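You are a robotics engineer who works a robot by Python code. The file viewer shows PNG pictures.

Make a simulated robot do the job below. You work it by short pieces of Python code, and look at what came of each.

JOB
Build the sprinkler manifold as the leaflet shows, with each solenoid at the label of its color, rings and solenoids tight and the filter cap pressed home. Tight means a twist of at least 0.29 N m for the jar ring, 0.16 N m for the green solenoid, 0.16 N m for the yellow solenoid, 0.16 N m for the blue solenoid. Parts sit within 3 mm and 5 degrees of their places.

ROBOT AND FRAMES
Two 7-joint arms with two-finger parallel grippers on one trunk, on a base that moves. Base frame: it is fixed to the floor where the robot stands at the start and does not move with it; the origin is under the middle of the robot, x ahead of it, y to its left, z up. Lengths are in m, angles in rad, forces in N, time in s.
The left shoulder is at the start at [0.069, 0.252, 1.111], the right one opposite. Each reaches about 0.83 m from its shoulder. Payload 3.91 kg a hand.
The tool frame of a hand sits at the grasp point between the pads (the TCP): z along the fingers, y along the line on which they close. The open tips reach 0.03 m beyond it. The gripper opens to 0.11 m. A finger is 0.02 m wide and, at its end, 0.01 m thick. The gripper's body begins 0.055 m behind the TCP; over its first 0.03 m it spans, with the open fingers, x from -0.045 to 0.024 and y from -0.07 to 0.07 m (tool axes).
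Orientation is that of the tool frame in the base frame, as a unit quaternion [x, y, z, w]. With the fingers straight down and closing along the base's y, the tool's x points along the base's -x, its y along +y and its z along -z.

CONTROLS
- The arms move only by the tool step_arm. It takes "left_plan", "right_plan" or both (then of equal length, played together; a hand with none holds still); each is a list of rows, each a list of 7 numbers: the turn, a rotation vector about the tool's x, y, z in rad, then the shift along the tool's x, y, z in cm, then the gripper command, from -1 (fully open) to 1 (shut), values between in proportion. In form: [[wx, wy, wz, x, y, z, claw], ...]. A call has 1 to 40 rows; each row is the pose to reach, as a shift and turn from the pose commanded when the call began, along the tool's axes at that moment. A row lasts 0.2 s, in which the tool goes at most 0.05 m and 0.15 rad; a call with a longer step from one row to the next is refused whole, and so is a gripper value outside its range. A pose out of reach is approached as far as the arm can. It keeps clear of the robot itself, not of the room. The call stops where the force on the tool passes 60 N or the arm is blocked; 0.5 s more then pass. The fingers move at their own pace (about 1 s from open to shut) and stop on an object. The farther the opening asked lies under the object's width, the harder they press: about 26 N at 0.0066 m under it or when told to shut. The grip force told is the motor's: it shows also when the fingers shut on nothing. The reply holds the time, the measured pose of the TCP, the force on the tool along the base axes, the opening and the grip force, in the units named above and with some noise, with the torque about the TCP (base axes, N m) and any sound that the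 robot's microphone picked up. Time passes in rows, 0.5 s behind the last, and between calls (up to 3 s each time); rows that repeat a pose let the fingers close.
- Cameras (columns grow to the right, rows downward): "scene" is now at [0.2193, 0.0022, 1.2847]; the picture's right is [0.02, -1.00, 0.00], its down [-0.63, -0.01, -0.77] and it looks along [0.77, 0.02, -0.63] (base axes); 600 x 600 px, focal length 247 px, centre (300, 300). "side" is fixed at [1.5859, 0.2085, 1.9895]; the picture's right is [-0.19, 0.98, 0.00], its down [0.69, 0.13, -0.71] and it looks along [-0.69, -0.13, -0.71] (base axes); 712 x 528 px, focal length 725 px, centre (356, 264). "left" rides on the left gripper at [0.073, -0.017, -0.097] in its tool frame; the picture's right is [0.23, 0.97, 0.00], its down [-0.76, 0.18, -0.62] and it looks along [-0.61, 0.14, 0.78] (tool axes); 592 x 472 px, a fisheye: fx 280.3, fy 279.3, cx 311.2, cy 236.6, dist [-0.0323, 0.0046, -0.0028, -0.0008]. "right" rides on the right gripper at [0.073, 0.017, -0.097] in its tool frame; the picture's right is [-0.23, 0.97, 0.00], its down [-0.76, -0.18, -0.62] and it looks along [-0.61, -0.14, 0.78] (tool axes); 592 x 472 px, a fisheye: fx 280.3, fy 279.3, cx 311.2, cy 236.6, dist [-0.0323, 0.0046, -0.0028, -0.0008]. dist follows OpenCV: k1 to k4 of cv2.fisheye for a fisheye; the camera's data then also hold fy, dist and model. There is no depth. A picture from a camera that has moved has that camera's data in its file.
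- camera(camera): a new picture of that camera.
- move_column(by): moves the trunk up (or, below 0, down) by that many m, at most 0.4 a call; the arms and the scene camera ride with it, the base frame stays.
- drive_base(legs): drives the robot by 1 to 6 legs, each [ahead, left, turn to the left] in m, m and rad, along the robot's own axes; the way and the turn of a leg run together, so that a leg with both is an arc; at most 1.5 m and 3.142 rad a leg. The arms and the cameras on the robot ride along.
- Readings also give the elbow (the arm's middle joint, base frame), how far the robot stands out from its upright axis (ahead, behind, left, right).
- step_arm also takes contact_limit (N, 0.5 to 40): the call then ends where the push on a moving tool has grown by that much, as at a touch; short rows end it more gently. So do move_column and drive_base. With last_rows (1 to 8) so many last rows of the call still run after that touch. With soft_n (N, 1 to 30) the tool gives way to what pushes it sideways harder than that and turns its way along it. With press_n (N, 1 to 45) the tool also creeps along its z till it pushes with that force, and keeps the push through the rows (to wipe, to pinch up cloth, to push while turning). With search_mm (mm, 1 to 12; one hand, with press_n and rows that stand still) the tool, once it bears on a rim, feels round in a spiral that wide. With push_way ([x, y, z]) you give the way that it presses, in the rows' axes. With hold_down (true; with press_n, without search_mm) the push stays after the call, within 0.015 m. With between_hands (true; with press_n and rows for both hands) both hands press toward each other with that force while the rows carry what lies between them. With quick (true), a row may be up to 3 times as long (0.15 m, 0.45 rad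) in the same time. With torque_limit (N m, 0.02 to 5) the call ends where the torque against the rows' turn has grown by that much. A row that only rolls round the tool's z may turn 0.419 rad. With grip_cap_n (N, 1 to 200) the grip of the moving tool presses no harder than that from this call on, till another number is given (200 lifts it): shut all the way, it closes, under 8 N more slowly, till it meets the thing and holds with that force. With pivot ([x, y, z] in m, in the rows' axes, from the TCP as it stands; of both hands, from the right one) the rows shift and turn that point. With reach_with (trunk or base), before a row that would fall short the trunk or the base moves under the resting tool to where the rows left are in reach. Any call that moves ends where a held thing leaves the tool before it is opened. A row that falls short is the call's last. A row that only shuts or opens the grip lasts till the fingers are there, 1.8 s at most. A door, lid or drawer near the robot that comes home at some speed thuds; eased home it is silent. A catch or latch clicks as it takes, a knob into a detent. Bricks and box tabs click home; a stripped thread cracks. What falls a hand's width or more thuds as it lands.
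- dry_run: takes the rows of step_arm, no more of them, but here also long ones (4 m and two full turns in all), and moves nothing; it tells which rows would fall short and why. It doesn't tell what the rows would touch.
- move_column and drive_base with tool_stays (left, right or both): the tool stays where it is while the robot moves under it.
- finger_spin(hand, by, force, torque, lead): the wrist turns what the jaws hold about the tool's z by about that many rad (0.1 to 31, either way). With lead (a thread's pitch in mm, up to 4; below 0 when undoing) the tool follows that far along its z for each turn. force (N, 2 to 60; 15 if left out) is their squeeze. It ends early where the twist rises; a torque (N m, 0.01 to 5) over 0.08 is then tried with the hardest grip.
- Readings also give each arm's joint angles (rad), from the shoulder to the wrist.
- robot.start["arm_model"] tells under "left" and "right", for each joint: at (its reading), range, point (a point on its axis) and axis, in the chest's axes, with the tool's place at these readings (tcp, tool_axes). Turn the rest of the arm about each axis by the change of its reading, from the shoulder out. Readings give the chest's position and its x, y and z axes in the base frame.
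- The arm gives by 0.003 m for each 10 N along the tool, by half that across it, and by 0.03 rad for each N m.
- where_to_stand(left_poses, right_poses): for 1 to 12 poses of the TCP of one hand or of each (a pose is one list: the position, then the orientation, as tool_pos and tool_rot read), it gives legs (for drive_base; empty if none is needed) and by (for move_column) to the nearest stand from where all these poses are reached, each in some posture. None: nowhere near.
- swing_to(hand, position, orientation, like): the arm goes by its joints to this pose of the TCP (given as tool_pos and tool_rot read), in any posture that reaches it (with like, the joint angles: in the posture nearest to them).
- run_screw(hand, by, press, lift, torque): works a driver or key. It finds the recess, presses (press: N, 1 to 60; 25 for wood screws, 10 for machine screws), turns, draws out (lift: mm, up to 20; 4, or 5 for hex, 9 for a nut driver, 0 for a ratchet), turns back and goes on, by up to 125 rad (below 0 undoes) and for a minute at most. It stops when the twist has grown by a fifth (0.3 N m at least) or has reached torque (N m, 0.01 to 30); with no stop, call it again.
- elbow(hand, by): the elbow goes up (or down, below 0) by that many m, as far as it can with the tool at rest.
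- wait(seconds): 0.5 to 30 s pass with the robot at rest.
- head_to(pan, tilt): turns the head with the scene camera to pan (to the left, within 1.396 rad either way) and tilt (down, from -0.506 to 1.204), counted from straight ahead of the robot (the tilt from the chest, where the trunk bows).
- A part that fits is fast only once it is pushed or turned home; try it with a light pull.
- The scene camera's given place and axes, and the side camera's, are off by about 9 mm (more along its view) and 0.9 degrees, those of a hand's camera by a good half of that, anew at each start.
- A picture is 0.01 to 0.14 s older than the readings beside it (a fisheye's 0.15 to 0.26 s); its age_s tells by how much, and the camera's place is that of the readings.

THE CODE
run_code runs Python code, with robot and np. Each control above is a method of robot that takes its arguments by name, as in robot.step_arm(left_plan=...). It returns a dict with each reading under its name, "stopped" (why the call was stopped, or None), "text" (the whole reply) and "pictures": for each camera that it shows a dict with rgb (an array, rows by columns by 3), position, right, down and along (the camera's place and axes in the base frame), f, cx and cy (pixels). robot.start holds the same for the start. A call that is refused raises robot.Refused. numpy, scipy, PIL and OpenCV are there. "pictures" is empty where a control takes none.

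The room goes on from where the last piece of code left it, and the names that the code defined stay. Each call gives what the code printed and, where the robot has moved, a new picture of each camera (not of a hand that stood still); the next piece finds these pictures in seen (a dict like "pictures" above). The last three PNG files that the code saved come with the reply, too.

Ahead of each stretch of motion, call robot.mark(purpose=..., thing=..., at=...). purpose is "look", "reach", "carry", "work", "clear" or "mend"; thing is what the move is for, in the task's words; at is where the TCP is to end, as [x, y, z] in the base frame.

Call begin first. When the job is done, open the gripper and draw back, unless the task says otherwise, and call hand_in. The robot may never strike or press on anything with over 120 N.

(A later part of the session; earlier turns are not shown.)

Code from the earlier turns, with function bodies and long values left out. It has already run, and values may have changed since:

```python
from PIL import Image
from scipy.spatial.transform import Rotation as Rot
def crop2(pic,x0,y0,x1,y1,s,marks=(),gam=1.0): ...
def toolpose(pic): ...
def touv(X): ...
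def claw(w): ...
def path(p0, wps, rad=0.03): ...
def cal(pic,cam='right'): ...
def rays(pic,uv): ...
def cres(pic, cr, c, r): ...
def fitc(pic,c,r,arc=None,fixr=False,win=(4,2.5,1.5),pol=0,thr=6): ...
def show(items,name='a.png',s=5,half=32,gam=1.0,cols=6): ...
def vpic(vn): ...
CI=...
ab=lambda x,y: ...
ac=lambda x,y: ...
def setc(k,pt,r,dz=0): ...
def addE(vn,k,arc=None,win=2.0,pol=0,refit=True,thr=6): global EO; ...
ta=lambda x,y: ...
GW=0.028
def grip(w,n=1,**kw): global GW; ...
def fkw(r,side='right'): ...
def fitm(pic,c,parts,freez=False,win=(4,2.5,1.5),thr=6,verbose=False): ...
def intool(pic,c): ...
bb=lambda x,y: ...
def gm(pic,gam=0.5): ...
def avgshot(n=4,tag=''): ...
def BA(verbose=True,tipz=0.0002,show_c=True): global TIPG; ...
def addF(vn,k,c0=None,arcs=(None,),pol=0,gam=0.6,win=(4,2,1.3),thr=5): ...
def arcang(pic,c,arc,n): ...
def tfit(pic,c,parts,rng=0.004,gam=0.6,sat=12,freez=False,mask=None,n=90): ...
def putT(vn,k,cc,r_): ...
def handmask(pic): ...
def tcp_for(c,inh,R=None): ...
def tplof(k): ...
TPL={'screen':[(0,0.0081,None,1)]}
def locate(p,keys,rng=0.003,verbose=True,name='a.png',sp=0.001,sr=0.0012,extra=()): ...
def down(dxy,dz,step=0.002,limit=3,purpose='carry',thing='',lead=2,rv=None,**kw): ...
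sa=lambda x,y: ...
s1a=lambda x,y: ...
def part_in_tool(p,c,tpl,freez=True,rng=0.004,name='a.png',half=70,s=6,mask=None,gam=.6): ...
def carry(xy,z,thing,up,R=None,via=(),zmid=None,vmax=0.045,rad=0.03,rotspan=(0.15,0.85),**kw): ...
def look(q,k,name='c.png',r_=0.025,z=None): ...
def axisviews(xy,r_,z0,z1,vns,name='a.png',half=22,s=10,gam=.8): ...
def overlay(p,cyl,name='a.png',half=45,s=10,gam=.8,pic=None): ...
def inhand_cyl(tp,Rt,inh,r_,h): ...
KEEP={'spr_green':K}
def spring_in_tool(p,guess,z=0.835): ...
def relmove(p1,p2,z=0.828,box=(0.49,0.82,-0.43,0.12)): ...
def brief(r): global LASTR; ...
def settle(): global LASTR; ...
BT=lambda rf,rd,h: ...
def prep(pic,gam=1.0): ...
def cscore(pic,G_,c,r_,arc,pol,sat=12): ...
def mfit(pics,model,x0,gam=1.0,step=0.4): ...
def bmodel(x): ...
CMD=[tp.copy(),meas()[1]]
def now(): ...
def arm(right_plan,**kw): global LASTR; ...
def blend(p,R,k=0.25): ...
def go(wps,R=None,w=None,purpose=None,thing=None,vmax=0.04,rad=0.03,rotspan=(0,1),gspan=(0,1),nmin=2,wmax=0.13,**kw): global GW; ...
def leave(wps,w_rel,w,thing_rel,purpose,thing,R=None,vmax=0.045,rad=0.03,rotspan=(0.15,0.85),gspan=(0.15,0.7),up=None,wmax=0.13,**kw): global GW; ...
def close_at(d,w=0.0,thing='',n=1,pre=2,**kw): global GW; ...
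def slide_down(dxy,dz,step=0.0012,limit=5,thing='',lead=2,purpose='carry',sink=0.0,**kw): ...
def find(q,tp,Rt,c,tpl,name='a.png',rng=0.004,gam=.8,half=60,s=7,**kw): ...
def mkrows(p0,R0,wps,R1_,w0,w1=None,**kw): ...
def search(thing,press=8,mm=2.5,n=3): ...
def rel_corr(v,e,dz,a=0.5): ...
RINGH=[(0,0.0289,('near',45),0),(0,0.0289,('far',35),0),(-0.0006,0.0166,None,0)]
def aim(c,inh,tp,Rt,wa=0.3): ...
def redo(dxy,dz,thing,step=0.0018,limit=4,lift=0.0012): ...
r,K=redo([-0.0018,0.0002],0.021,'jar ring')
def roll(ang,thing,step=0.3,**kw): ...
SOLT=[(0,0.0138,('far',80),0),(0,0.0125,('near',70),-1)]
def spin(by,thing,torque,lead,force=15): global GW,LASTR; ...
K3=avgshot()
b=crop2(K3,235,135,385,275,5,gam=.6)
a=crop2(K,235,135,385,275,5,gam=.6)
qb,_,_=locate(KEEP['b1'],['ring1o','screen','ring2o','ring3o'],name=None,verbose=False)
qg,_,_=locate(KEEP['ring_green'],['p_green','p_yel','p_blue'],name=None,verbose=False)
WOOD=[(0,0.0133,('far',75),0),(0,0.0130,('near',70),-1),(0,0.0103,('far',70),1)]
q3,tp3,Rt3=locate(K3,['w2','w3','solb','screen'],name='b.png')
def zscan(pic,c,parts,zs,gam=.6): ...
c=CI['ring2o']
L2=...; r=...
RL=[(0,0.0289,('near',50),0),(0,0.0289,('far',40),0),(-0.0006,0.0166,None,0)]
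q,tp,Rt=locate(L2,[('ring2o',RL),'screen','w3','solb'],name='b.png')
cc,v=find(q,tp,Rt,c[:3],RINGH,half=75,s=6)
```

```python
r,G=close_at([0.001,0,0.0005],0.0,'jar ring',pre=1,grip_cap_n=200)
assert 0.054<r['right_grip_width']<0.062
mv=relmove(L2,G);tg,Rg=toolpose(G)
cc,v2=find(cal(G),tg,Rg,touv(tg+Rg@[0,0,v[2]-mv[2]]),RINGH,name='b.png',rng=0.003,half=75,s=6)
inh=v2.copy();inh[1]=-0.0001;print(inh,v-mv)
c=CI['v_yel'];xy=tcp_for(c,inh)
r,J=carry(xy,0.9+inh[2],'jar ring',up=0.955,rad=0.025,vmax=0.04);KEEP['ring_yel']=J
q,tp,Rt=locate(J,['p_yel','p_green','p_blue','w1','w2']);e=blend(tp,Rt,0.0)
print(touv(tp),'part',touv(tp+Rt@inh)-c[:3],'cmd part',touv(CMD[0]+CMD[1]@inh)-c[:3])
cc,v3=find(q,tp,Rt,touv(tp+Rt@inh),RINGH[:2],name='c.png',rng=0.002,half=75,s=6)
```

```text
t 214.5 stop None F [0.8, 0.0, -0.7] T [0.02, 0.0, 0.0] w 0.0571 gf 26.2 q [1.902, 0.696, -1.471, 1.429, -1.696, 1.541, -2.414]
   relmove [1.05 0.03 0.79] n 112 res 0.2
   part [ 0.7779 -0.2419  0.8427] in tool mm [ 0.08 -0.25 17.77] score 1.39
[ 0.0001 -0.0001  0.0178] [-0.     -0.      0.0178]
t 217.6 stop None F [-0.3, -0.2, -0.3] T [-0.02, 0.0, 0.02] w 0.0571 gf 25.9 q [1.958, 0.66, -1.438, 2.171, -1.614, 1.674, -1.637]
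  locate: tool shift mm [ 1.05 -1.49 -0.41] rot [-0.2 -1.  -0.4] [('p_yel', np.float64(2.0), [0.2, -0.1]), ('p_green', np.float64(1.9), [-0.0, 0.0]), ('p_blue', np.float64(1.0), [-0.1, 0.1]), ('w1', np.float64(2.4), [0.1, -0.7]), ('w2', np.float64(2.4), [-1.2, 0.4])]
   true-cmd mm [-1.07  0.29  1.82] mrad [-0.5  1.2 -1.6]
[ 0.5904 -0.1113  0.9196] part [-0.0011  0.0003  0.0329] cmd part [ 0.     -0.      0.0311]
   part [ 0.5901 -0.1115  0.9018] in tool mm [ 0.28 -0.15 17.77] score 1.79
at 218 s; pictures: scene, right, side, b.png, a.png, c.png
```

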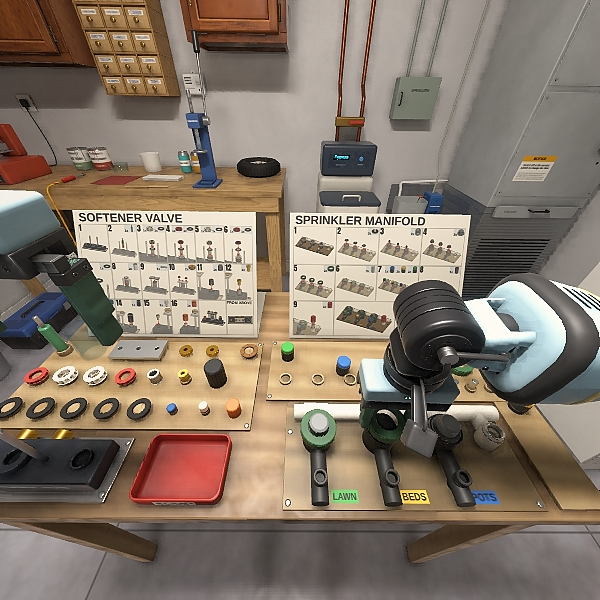

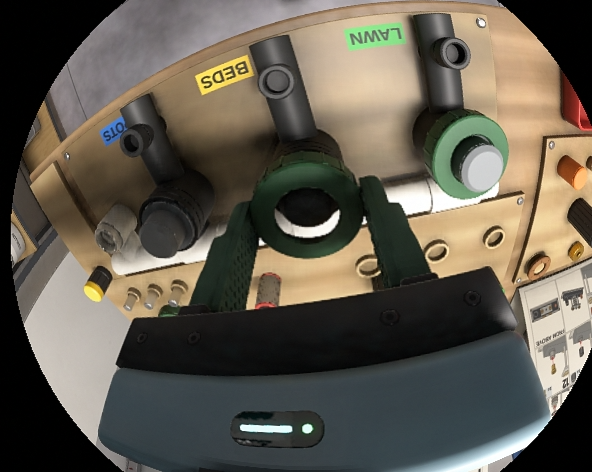

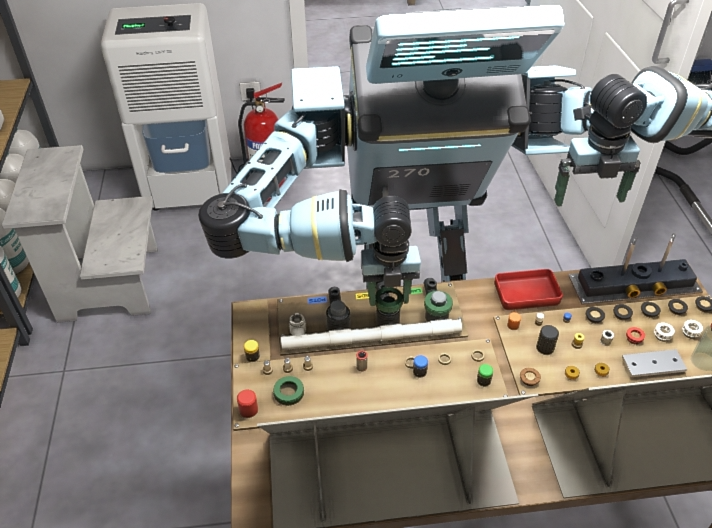

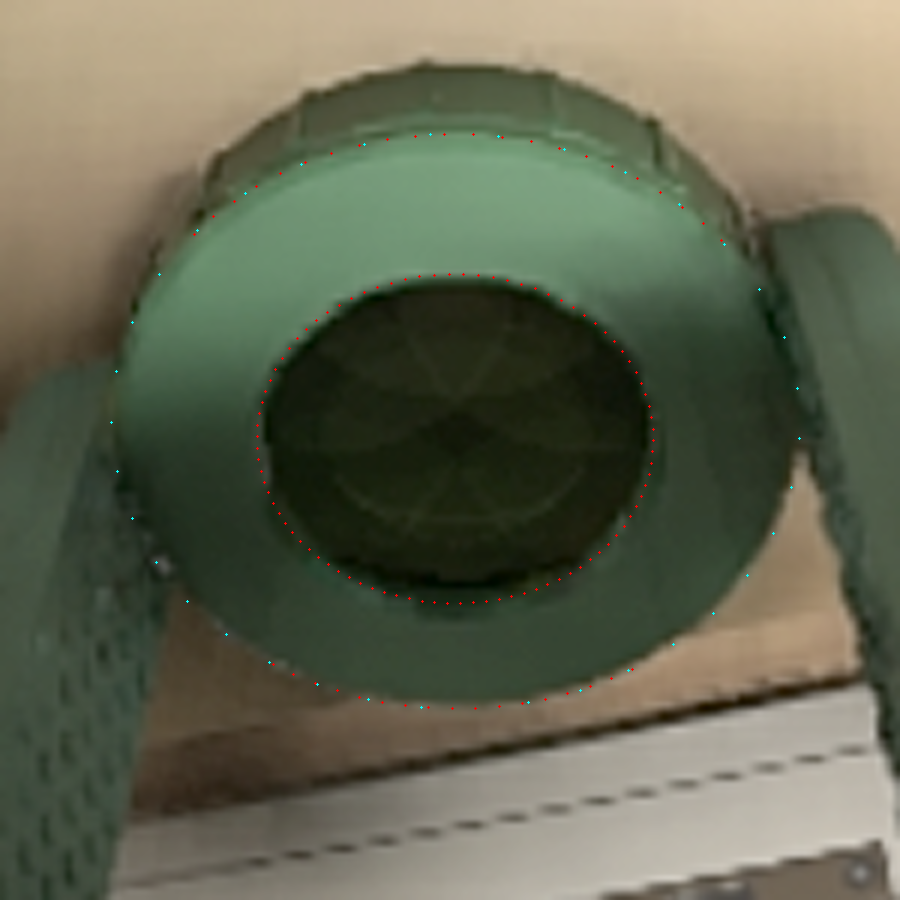

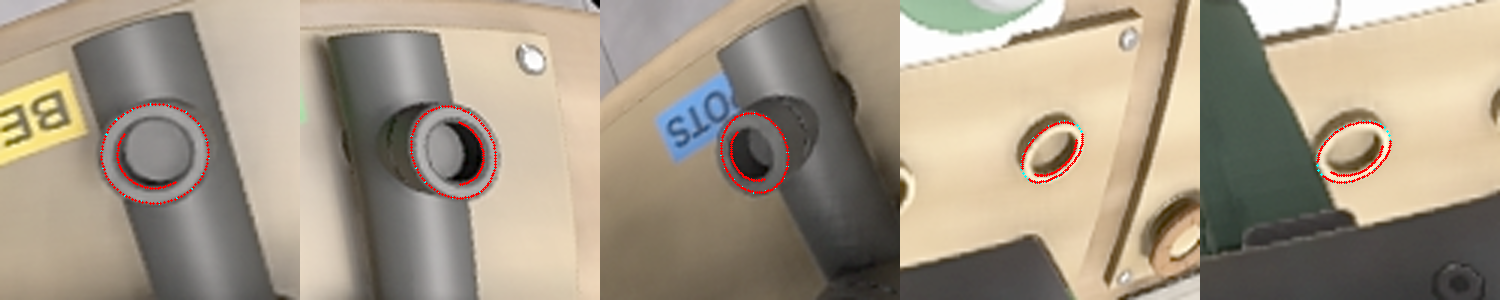

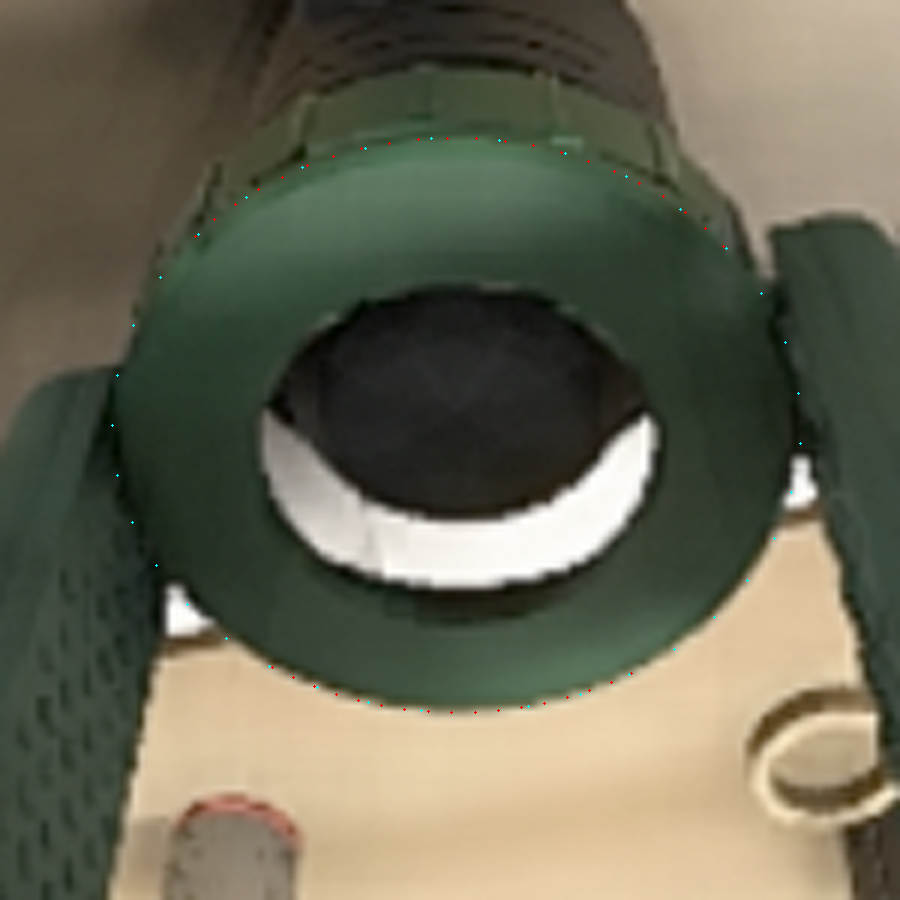

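```python
r,K=slide_down([0.0003,-0.0001],0.023,step=0.002,limit=4,thing='jar ring',lead=1,sink=0.002)
q,tp,Rt=locate(K,['p_yel','p_green','p_blue','w1'],name=None);print('e',touv(tp-CMD[0]))
d=touv(tp+Rt@inh)-c[:3];print(touv(tp),'part',d)
assert d[2]<0.0142 and np.hypot(d[0],d[1])<0.0013
r=roll(4.0,'jar ring',press_n=4,torque_limit=0.2,step=0.34)
```

```text
t 220.9 stop stopped in row 12 (right hand): the force on the tool changed by as mu F [0.7, 0.7, 0.8] T [0.07, 0.04, -0.03] w 0.0571 gf 25.9 q [1.92, 0.663, -1.463, 2.166, -1.667, 1.648, -1.649]
  locate: tool shift mm [ 1.07 -0.27 -1.12] rot [ 0.3  0.3 -2.8] [('p_yel', np.float64(2.0), [-0.1, -0.1]), ('p_green', np.float64(1.8), [0.0, 0.1]), ('p_blue', np.float64(1.1), [0.1, 0.2]), ('w1', np.float64(2.4), [0.1, -0.5])]
e [-0.0002  0.0004 -0.    ]
[ 0.5916 -0.1113  0.8992] part [0.     0.0003 0.0125]
t 224.0 stop None F [-4.8, 1.6, 5.5] T [-0.04, 0.06, 0.06] w 0.0571 gf 25.7 q [1.702, 0.621, -1.227, 2.168, -1.759, 1.834, 2.328]
   moved [-2.34  0.54 -1.07] at [ 0.5885 -0.111   0.8982] tilt [-0.002  -0.0006]
at 224 s; pictures: scene, right, side
```

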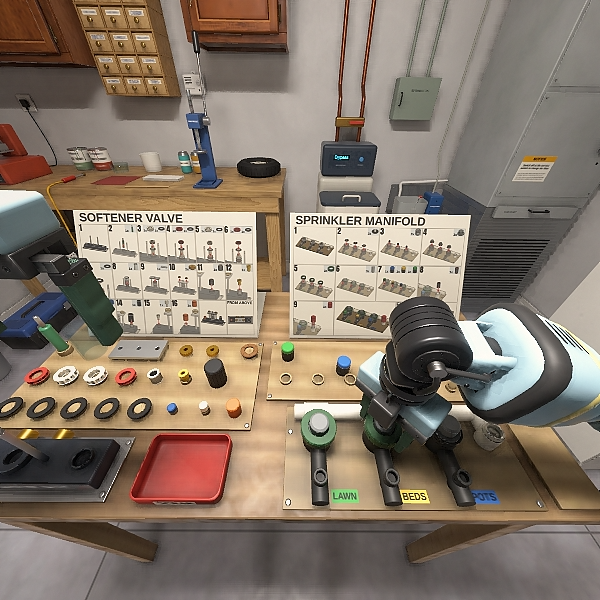

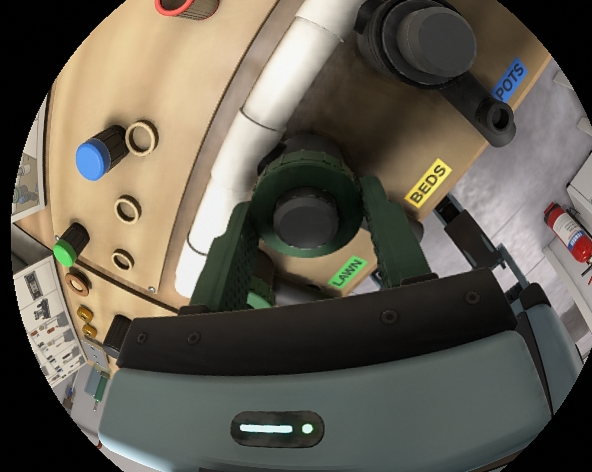

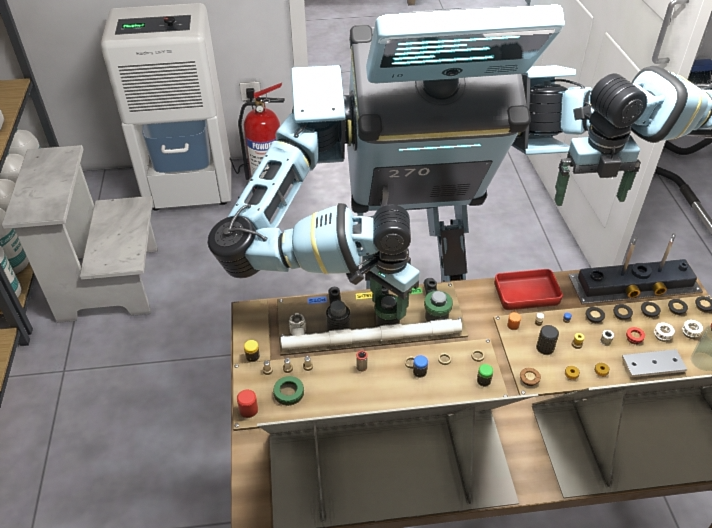

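```python
r=spin(21,'jar ring',0.39,2.5)
K3=avgshot();Image.fromarray(crop2(K3,235,135,385,275,5,gam=.6)).save('a.png')
```

```text
t 286.3 stop the twist at the wrist rose to the torque asked for F [0.0, -0.2, 0.3] T [-0.01, 0.02, 0.0] w 0.0726 gf 0.1 q [1.595, 0.592, -1.129, 2.173, -1.833, 1.916, 0.916]
    ['fingers rolled: 15.184', 'strokes: 7', 'stopped: the twist at the wrist rose to the torque asked for']
the twist at the wrist rose to the torque asked for
   moved [ 0.5  -0.26 -6.51] at [ 0.589  -0.1112  0.8917] yaw -2.61 tilt [ 0.0082 -0.0018] elbow [0.6139, -0.2301, 0.9815]
at 286 s; pictures: scene, right, side, a.png
```

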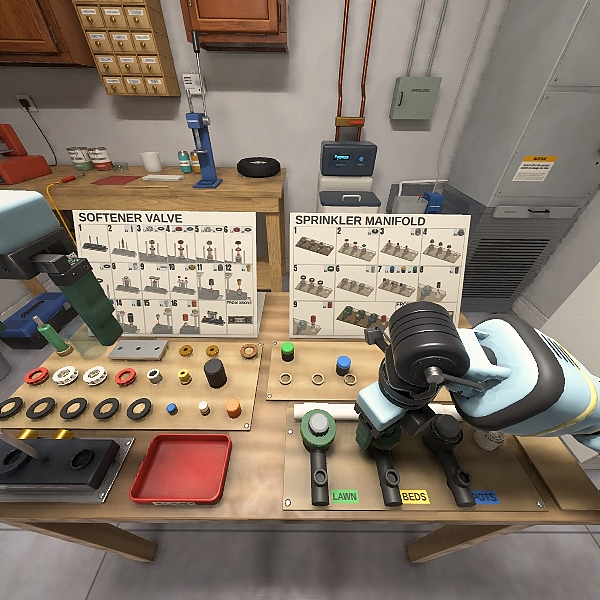

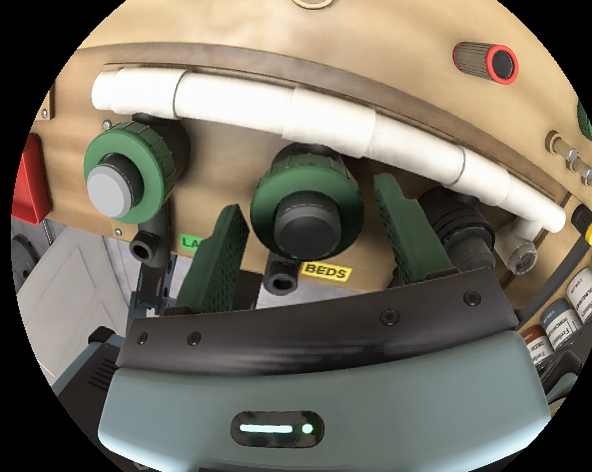

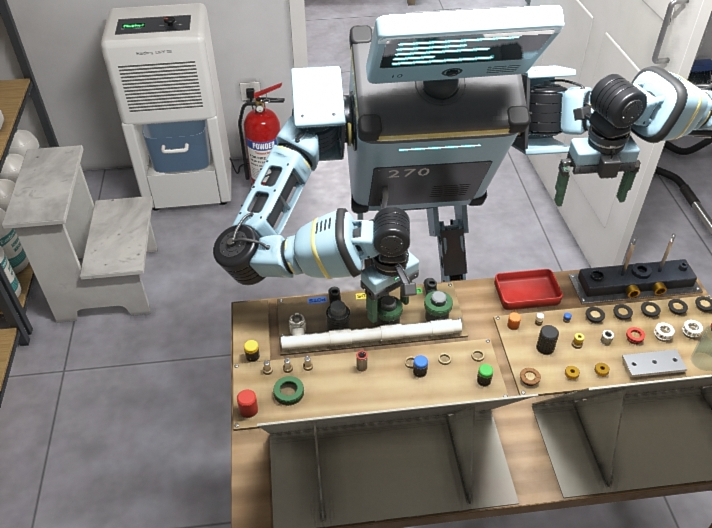

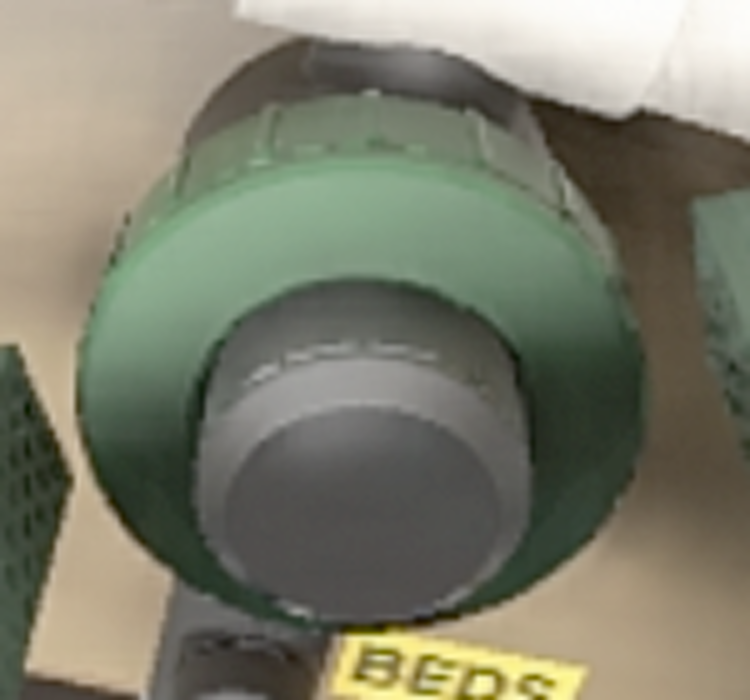

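```python
def _mk(p0,R0,wps,R1_,w0,w1=None,vmax=0.04,wmax=0.13,rad=0.03,nmin=2,hold=0,rotspan=(0,1),gspan=(0,1)):
    out,s=path(p0,wps,rad);L=s[-1];rv=Rot.from_matrix(R0.T@R1_).as_rotvec();ang=np.linalg.norm(rv)
    if w1 is None: w1=w0
    F=lambda t:0.12*t+0.88*(3*t*t-2*t**3);tt=np.linspace(0,1,200);t0,t1=np.interp(rotspan,F(tt),tt)
    n=max(nmin,int(np.ceil(L/vmax)))
    while True:
        t=np.arange(1,n+1)/n;f=F(t);x=np.clip((t-t0)/(t1-t0),0,1);fr=0.8*x+0.2*(3*x*x-2*x**3)
        if np.diff(np.r_[0,f]).max()*L<=vmax and np.diff(np.r_[0,fr]).max()*ang<=wmax: break
        n+=1
    fg=np.clip((f-gspan[0])/(gspan[1]-gspan[0]),0,1);rows=[]
    for a,b,g_ in zip(f,fr,fg):
        p=np.array([np.interp(a*L,s,out[:,i]) for i in range(3)])
        rows.append([*map(float,rv*b),*map(float,R0.T@(p-p0)*100),claw(w0+(w1-w0)*g_)])
    return rows+[rows[-1]]*hold
c=CI['ring3o']
r,L2=leave([[c[0],c[1],0.93],[c[0],c[1],0.861]],GW,GW,'jar ring','reach','jar ring',up=0.945,vmax=0.04,rotspan=(0.0,0.86),wmax=0.147);KEEP['r3']=L2
q,tp,Rt=locate(L2,[('ring3o',RL),'screen'],name='b.png');e=blend(tp,Rt,0.5)
cc,v=find(q,tp,Rt,c[:3],RINGH,half=75,s=6);print(r['right_elbow'])
```

```text
t 292.0 stop None F [-0.4, -0.8, -0.3] T [-0.01, 0.04, 0.0] w 0.0726 gf 0.2 q [1.822, 0.892, -1.368, 1.51, -1.726, 1.564, -2.541]
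  locate: tool shift mm [ 2.22 -0.19 -1.18] rot [-0.1 -0.1  0.2] [('ring3o', np.float64(1.7), [0.0, -0.0]), ('screen', np.float64(1.8), [-0.0, 0.1])]
   true-cmd mm [ 1.55  0.36 -1.44] mrad [-1.5  3.2 -3.7]
   part [ 0.7548 -0.3241  0.8421] in tool mm [ 1.33 -0.6  17.42] score 1.52
[0.5976, -0.3139, 1.0557]
at 292 s; pictures: scene, right, side, b.png, a.png
```

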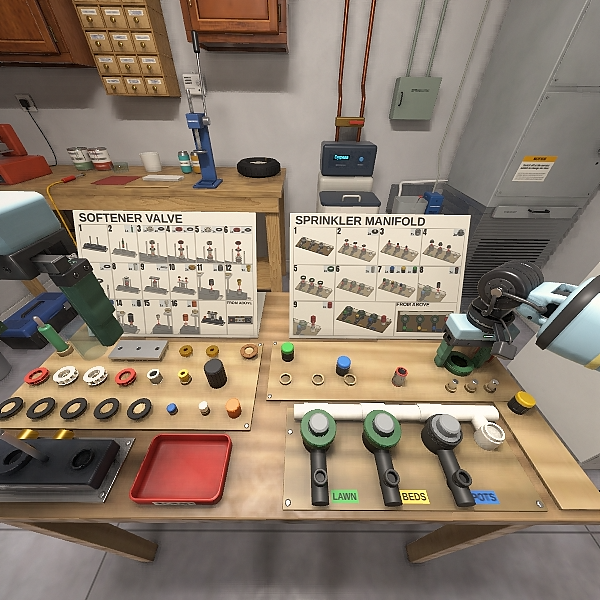

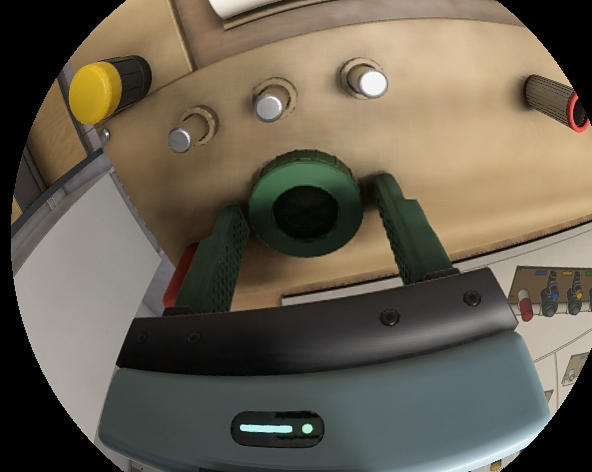

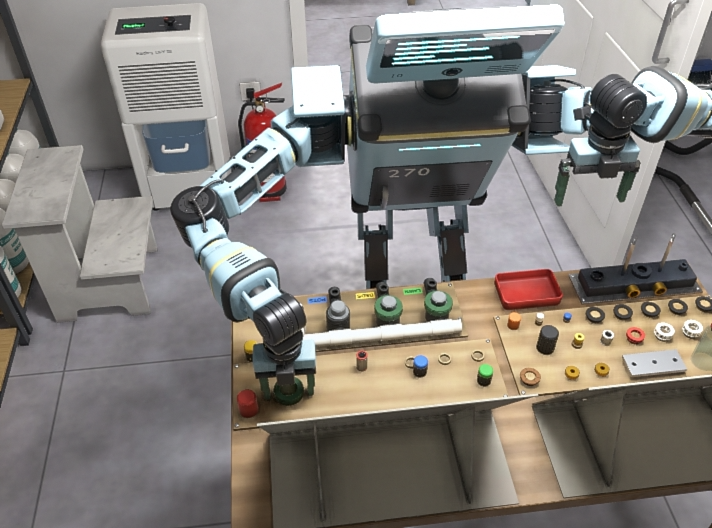

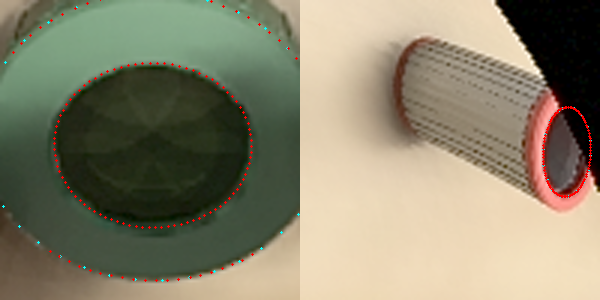

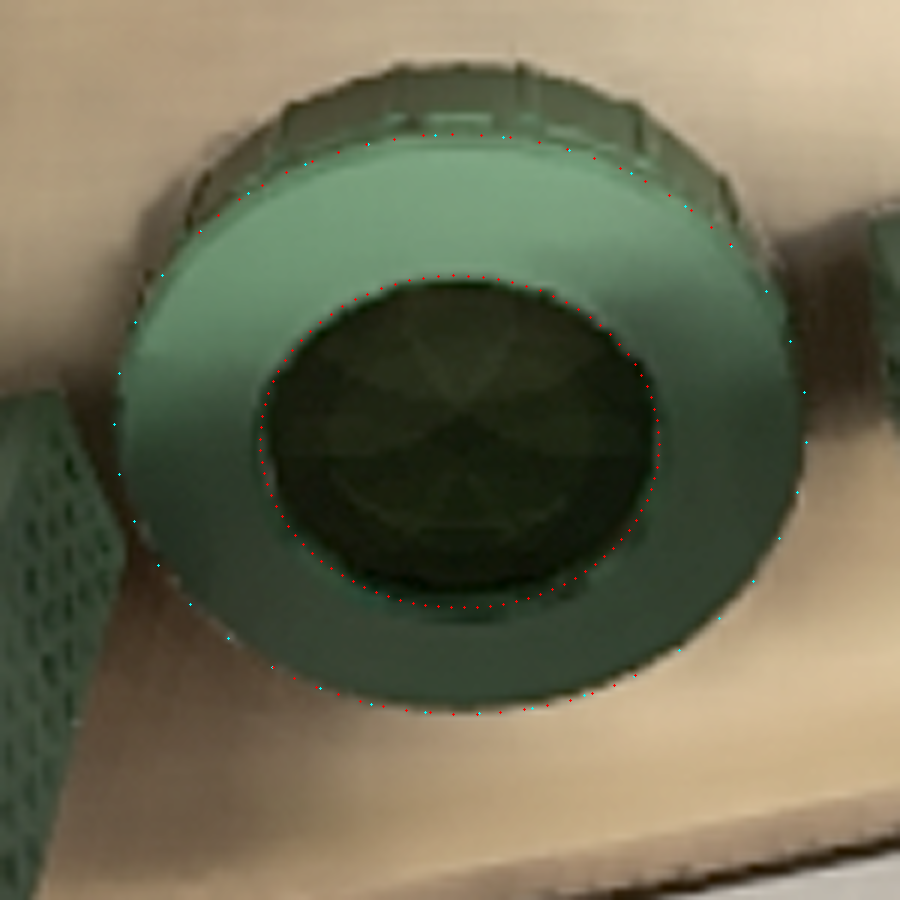

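```python
r,G=close_at([0.002,-0.0005,0.0],0.0,'jar ring',pre=1,grip_cap_n=200)
assert 0.054<r['right_grip_width']<0.062
mv=relmove(L2,G);tg,Rg=toolpose(G)
cc,v2=find(cal(G),tg,Rg,touv(tg+Rg@[0,0,v[2]-mv[2]]),RINGH,name='b.png',rng=0.003,half=75,s=6)
inh=v2.copy();inh[1]=-0.0001;print(inh,v-mv)
c=CI['v_blue'];xy=tcp_for(c,inh)
r,J=carry(xy,0.9+inh[2],'jar ring',up=0.955,rad=0.025,vmax=0.04);KEEP['ring_blue']=J
RG=[(0,0.0289,('far',70),0),(0,0.0285,('near',70),-1)]
CI['r_yel']=[*CI['v_yel'][:2],0.8742,0.0289];CI['r_green']=[*CI['v_green'][:2],0.8742,0.0289]
q,tp,Rt=locate(J,['p_blue','p_yel',('r_yel',RG),('r_green',RG),'w1']);e=blend(tp,Rt,0.0)
print(touv(tp),'part',touv(tp+Rt@inh)-c[:3],'cmd part',touv(CMD[0]+CMD[1]@inh)-c[:3])
cc,v3=find(q,tp,Rt,touv(tp+Rt@inh),RINGH[:2],name='c.png',rng=0.002,half=75,s=6)
```

```text
t 293.6 stop None F [-0.5, -0.5, 0.1] T [-0.03, 0.0, 0.01] w 0.0557 gf 26.4 q [1.82, 0.897, -1.368, 1.517, -1.726, 1.564, -2.541]
   relmove [ 1.93 -1.18  0.24] n 114 res 0.47
   part [ 0.7528 -0.3241  0.8437] in tool mm [ 0.4  -0.03 17.18] score 1.41
[ 0.0004 -0.0001  0.0172] [-0.0006  0.0006  0.0172]
t 296.3 stop None F [-0.7, 0.4, -0.2] T [-0.01, -0.02, 0.01] w 0.0557 gf 26.0 q [1.895, 0.988, -1.356, 2.236, -1.611, 1.677, -1.909]
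  locate: tool shift mm [ 1.56 -0.64  0.11] rot [ 0.1  0.2 -0.1] [('p_blue', np.float64(1.9), [0.1, 0.0]), ('p_yel', np.float64(1.8), [0.0, -0.3]), ('r_yel', np.float64(1.8), [-0.6, 0.3]), ('r_green', np.float64(1.8), [0.1, 0.1]), ('w1', np.float64(2.5), [0.1, -0.3])]
   true-cmd mm [-0.08  0.12 -1.05] mrad [-2.8  3.2 -4.4]
[ 0.5952 -0.216   0.9161] part [-0.0001  0.0002  0.0302] cmd part [ 0.     -0.      0.0312]
   part [ 0.5946 -0.216   0.899 ] in tool mm [ 0.54 -0.06 17.18] score 1.87
at 297 s; pictures: scene, right, side, b.png, a.png, c.png
```

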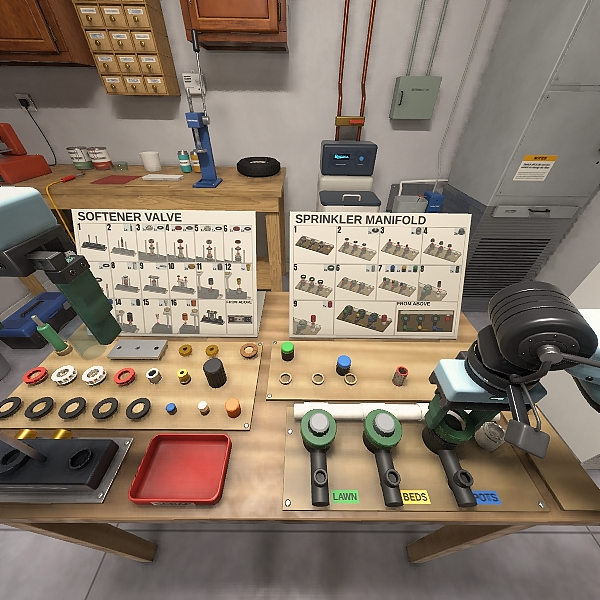

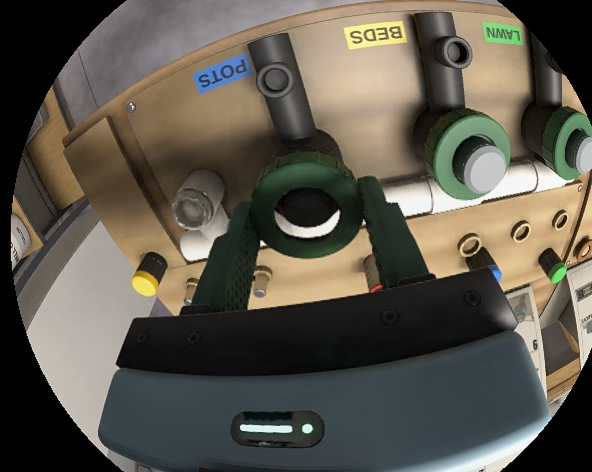

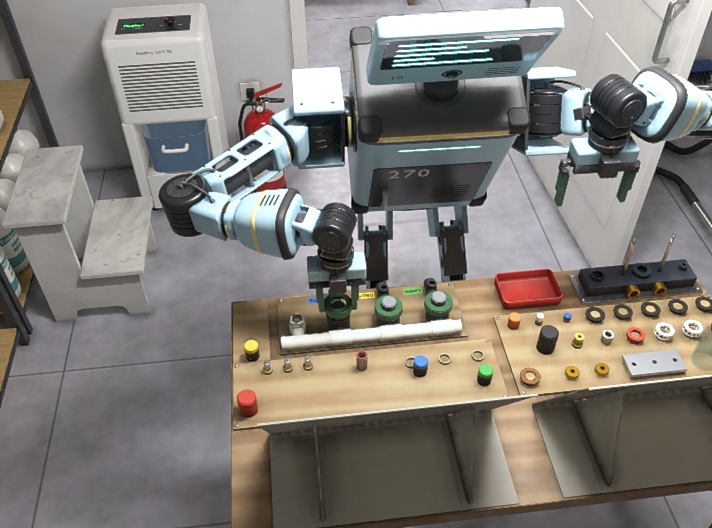

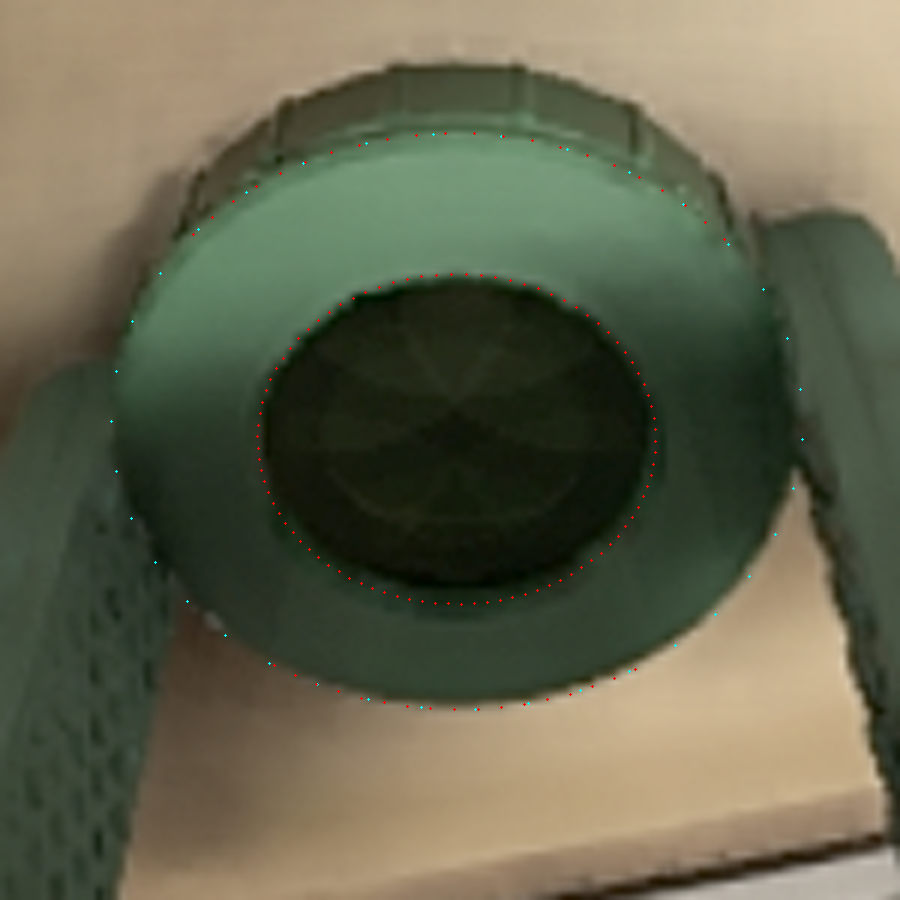

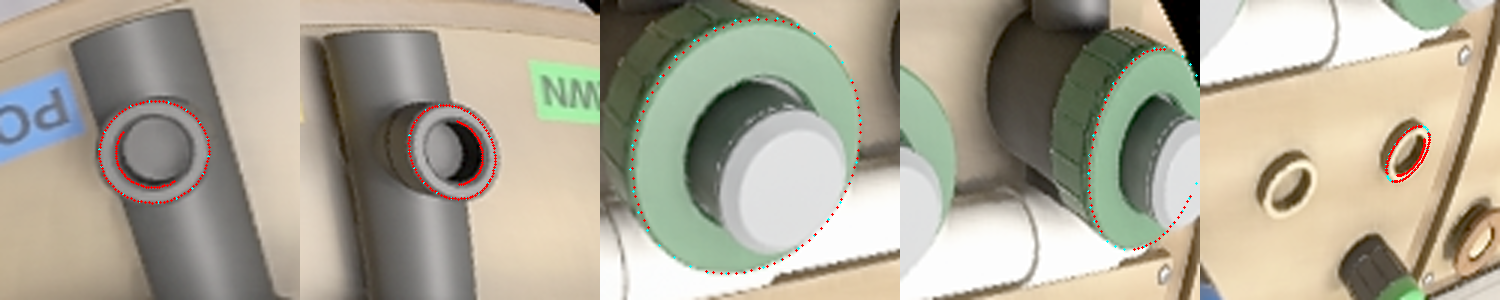

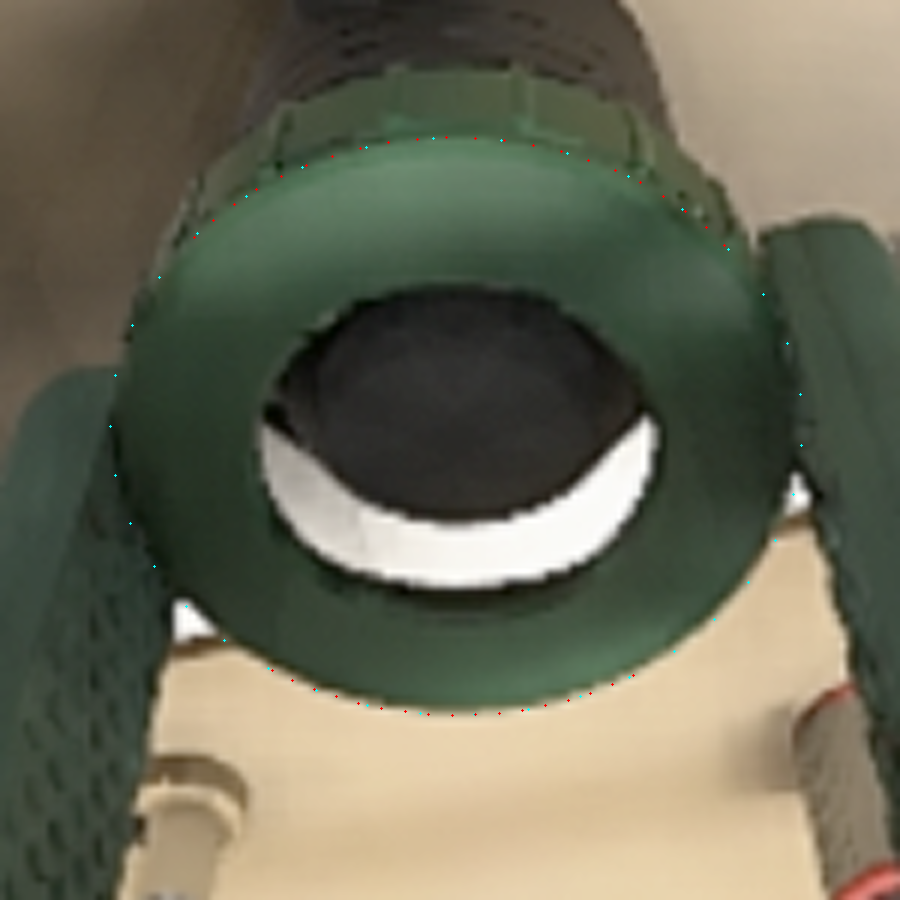

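```python
r,K=slide_down([0.0,-0.0001],0.023,step=0.002,limit=4,thing='jar ring',lead=1,sink=0.002)
q,tp,Rt=locate(K,['p_blue','p_yel',('r_yel',RG),('r_green',RG),'w1'],name=None);print('e',touv(tp-CMD[0]))
d=touv(tp+Rt@inh)-c[:3];print(touv(tp),'part',d)
assert d[2]<0.0142 and np.hypot(d[0],d[1])<0.0013
r=roll(4.0,'jar ring',press_n=4,torque_limit=0.2,step=0.34)
assert r['stopped'] is None and r['right_grip_width']>0.054
r=spin(21,'jar ring',0.39,2.5)
K3=avgshot();Image.fromarray(crop2(K3,235,135,385,275,5,gam=.6)).save('a.png')
```

```text
t 298.6 stop stopped in row 6 (right hand): the force on the tool changed by as muc F [0.0, 0.1, 0.4] T [-0.03, 0.04, 0.01] w 0.0557 gf 25.5 q [1.88, 0.986, -1.363, 2.231, -1.632, 1.667, -1.915]
  locate: tool shift mm [ 1.71 -0.89  0.14] rot [ 0.1  0.2 -0.3] [('p_blue', np.float64(1.8), [0.1, 0.1]), ('p_yel', np.float64(1.8), [0.1, -0.3]), ('r_yel', np.float64(1.8), [-0.5, 0.2]), ('r_green', np.float64(2.0), [0.1, 0.2]), ('w1', np.float64(2.5), [0.1, -0.4])]
e [ 0.0011  0.0004 -0.0006]
[ 0.5963 -0.2158  0.9086] part [0.001  0.0004 0.0227]
Traceback (most recent call last):
  File "code85", line 5, in <module>
    assert d[2]<0.0142 and np.hypot(d[0],d[1])<0.0013
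           ^^^^^^^^^^^^^^^^^^^^^^^^^^^^^^^^^^^^^^^^^^
AssertionError
at 299 s; pictures: scene, right, side
```

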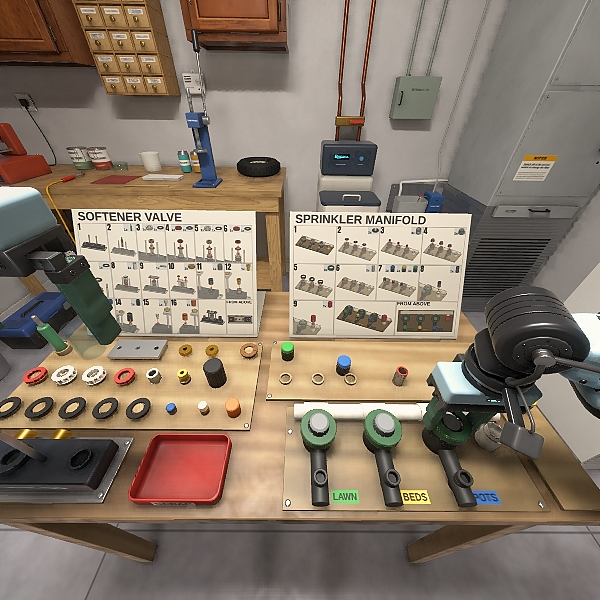

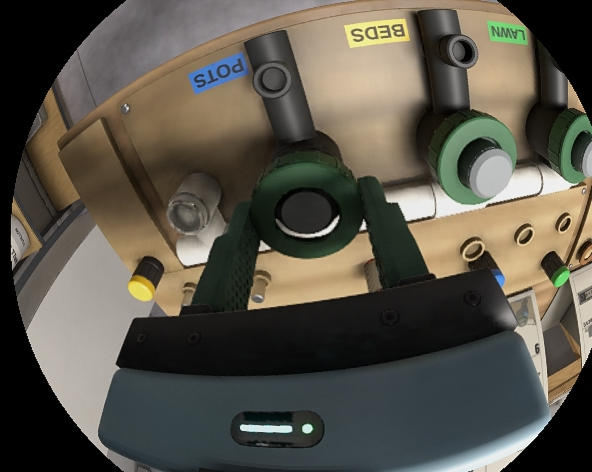

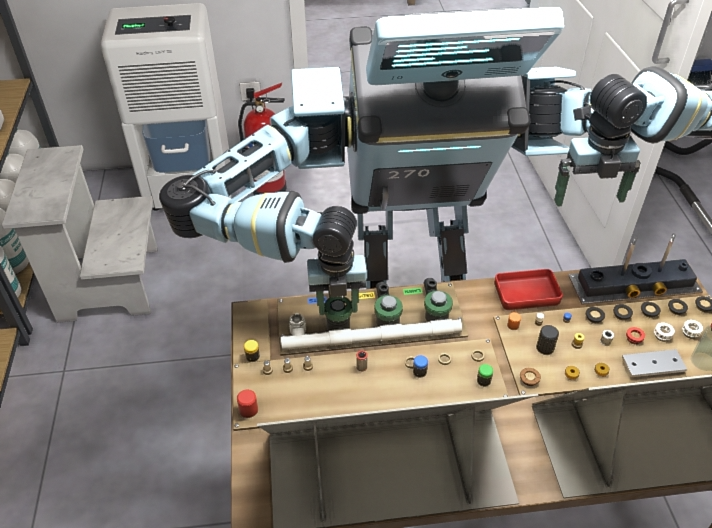

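```python
blend(tp,Rt,0.7)
r,K=redo([-0.0013,-0.0002],0.0145,'jar ring')
q,tp,Rt=locate(K,['p_blue','p_yel',('r_yel',RG),('r_green',RG),'w1'],name=None);print('e',touv(tp-CMD[0]))
d=touv(tp+Rt@inh)-c[:3];print(touv(tp),'part',d)
assert d[2]<0.0142 and np.hypot(d[0],d[1])<0.0013
r=roll(4.0,'jar ring',press_n=4,torque_limit=0.2,step=0.34)
assert r['stopped'] is None and r['right_grip_width']>0.054
r=spin(21,'jar ring',0.39,2.5)
K3=avgshot();Image.fromarray(crop2(K3,235,135,385,275,5,gam=.6)).save('a.png')
```

```text
true-cmd mm [ 1.09  0.44 -0.58] mrad [-3.7  4.8 -4.4]
t 300.9 stop stopped in row 9 (right hand): the force on the tool changed by as muc F [1.1, -0.1, 0.8] T [0.0, -0.02, 0.01] w 0.0557 gf 25.6 q [1.868, 0.99, -1.367, 2.234, -1.644, 1.66, -1.916]
  locate: tool shift mm [ 1.4  -0.45 -2.35] rot [ 0.3 -0.2  1.1] [('p_blue', np.float64(1.9), [0.1, -0.0]), ('p_yel', np.float64(1.8), [0.0, 0.0]), ('r_yel', np.float64(1.8), [-1.3, -0.2]), ('r_green', np.float64(2.1), [0.5, 0.6]), ('w1', np.float64(2.6), [-0.1, -0.1])]
e [ 0.0005 -0.0006 -0.0018]
[ 0.5952 -0.2167  0.9033] part [-0.0001 -0.0005  0.0174]
Traceback (most recent call last):
  File "code86", line 6, in <module>
    assert d[2]<0.0142 and np.hypot(d[0],d[1])<0.0013
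           ^^^^^^^^^^^^^^^^^^^^^^^^^^^^^^^^^^^^^^^^^^
AssertionError
at 301 s; pictures: scene, right, side
```

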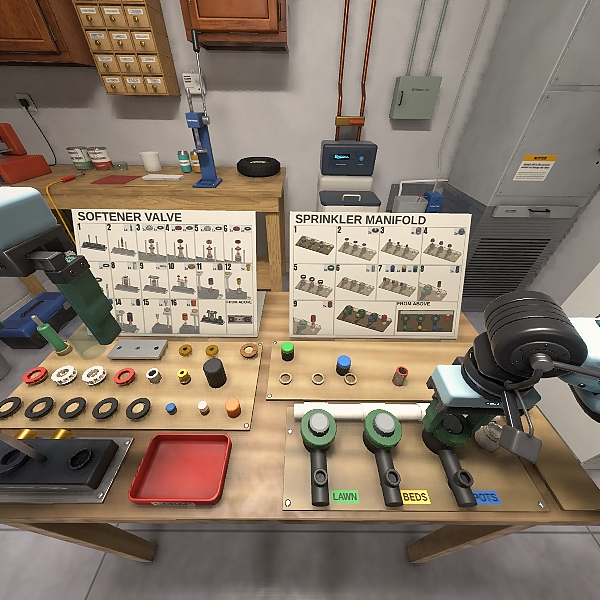

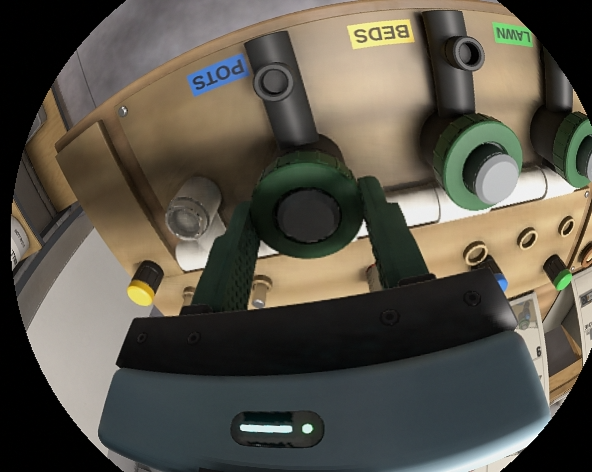

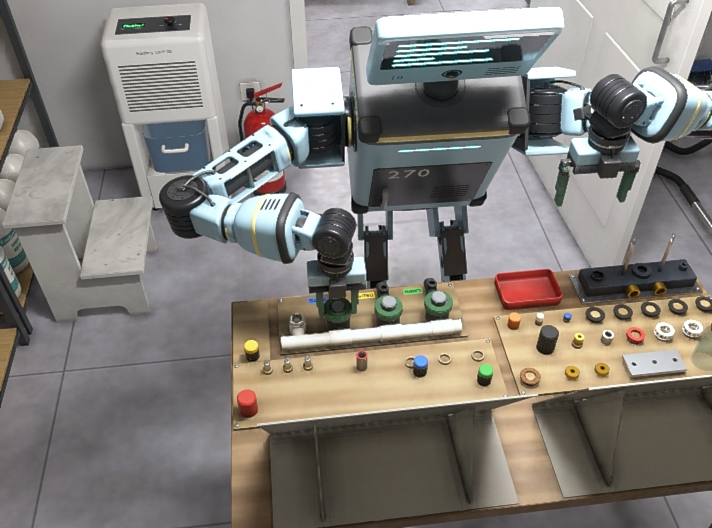

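```python
r,K=redo([-0.0001,0.0009],0.0095,'jar ring',step=0.0014)
q,tp,Rt=locate(K,['p_blue','p_yel',('r_yel',RG),('r_green',RG),'w1'],name=None);print('e',touv(tp-CMD[0]))
d=touv(tp+Rt@inh)-c[:3];print(touv(tp),'part',d)
assert d[2]<0.0142 and np.hypot(d[0],d[1])<0.0013
r=roll(4.0,'jar ring',press_n=4,torque_limit=0.2,step=0.34)
assert r['stopped'] is None and r['right_grip_width']>0.054
r=spin(21,'jar ring',0.39,2.5)
K3=avgshot();Image.fromarray(crop2(K3,235,135,385,275,5,gam=.6)).save('a.png')
```

```text
t 302.9 stop stopped in row 8 (right hand): the force on the tool changed by as muc F [-3.1, -0.9, -0.1] T [-0.03, 0.0, -0.06] w 0.0557 gf 25.6 q [1.855, 0.988, -1.372, 2.234, -1.658, 1.653, -1.916]
  locate: tool shift mm [ 1.35 -0.31 -0.92] rot [ 0.5  0.2 -0.2] [('p_blue', np.float64(1.7), [0.0, 0.3]), ('p_yel', np.float64(1.8), [0.3, -0.1]), ('r_yel', np.float64(1.6), [-1.4, -0.6]), ('r_green', np.float64(2.1), [0.3, 0.8]), ('w1', np.float64(2.6), [-0.0, -0.3])]
e [ 0.0001 -0.0011 -0.0011]
[ 0.5947 -0.2163  0.8979] part [-0.0006 -0.0001  0.012 ]
t 306.1 stop None F [-6.4, -3.2, 2.6] T [0.08, 0.25, 0.03] w 0.0557 gf 25.9 q [1.651, 0.948, -1.138, 2.238, -1.717, 1.782, 2.073]
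   moved [-1.14  1.12 -1.06] at [ 0.5919 -0.2154  0.898 ] tilt [-0.0037 -0.0024]
t 366.0 stop the twist at the wrist rose to the torque asked for F [0.6, 0.1, 0.2] T [-0.01, -0.01, 0.0] w 0.0709 gf 0.0 q [1.435, 0.878, -0.895, 2.243, -1.808, 1.925, 0.564]
    ['fingers rolled: 14.905', 'strokes: 7', 'stopped: the twist at the wrist rose to the torque asked for']
the twist at the wrist rose to the torque asked for
   moved [ 0.75 -0.31 -5.34] at [ 0.5927 -0.2157  0.8926] yaw -2.52 tilt [0.0035 0.0009] elbow [0.5707, -0.3247, 0.9835]
at 366 s; pictures: scene, right, side, a.png
```

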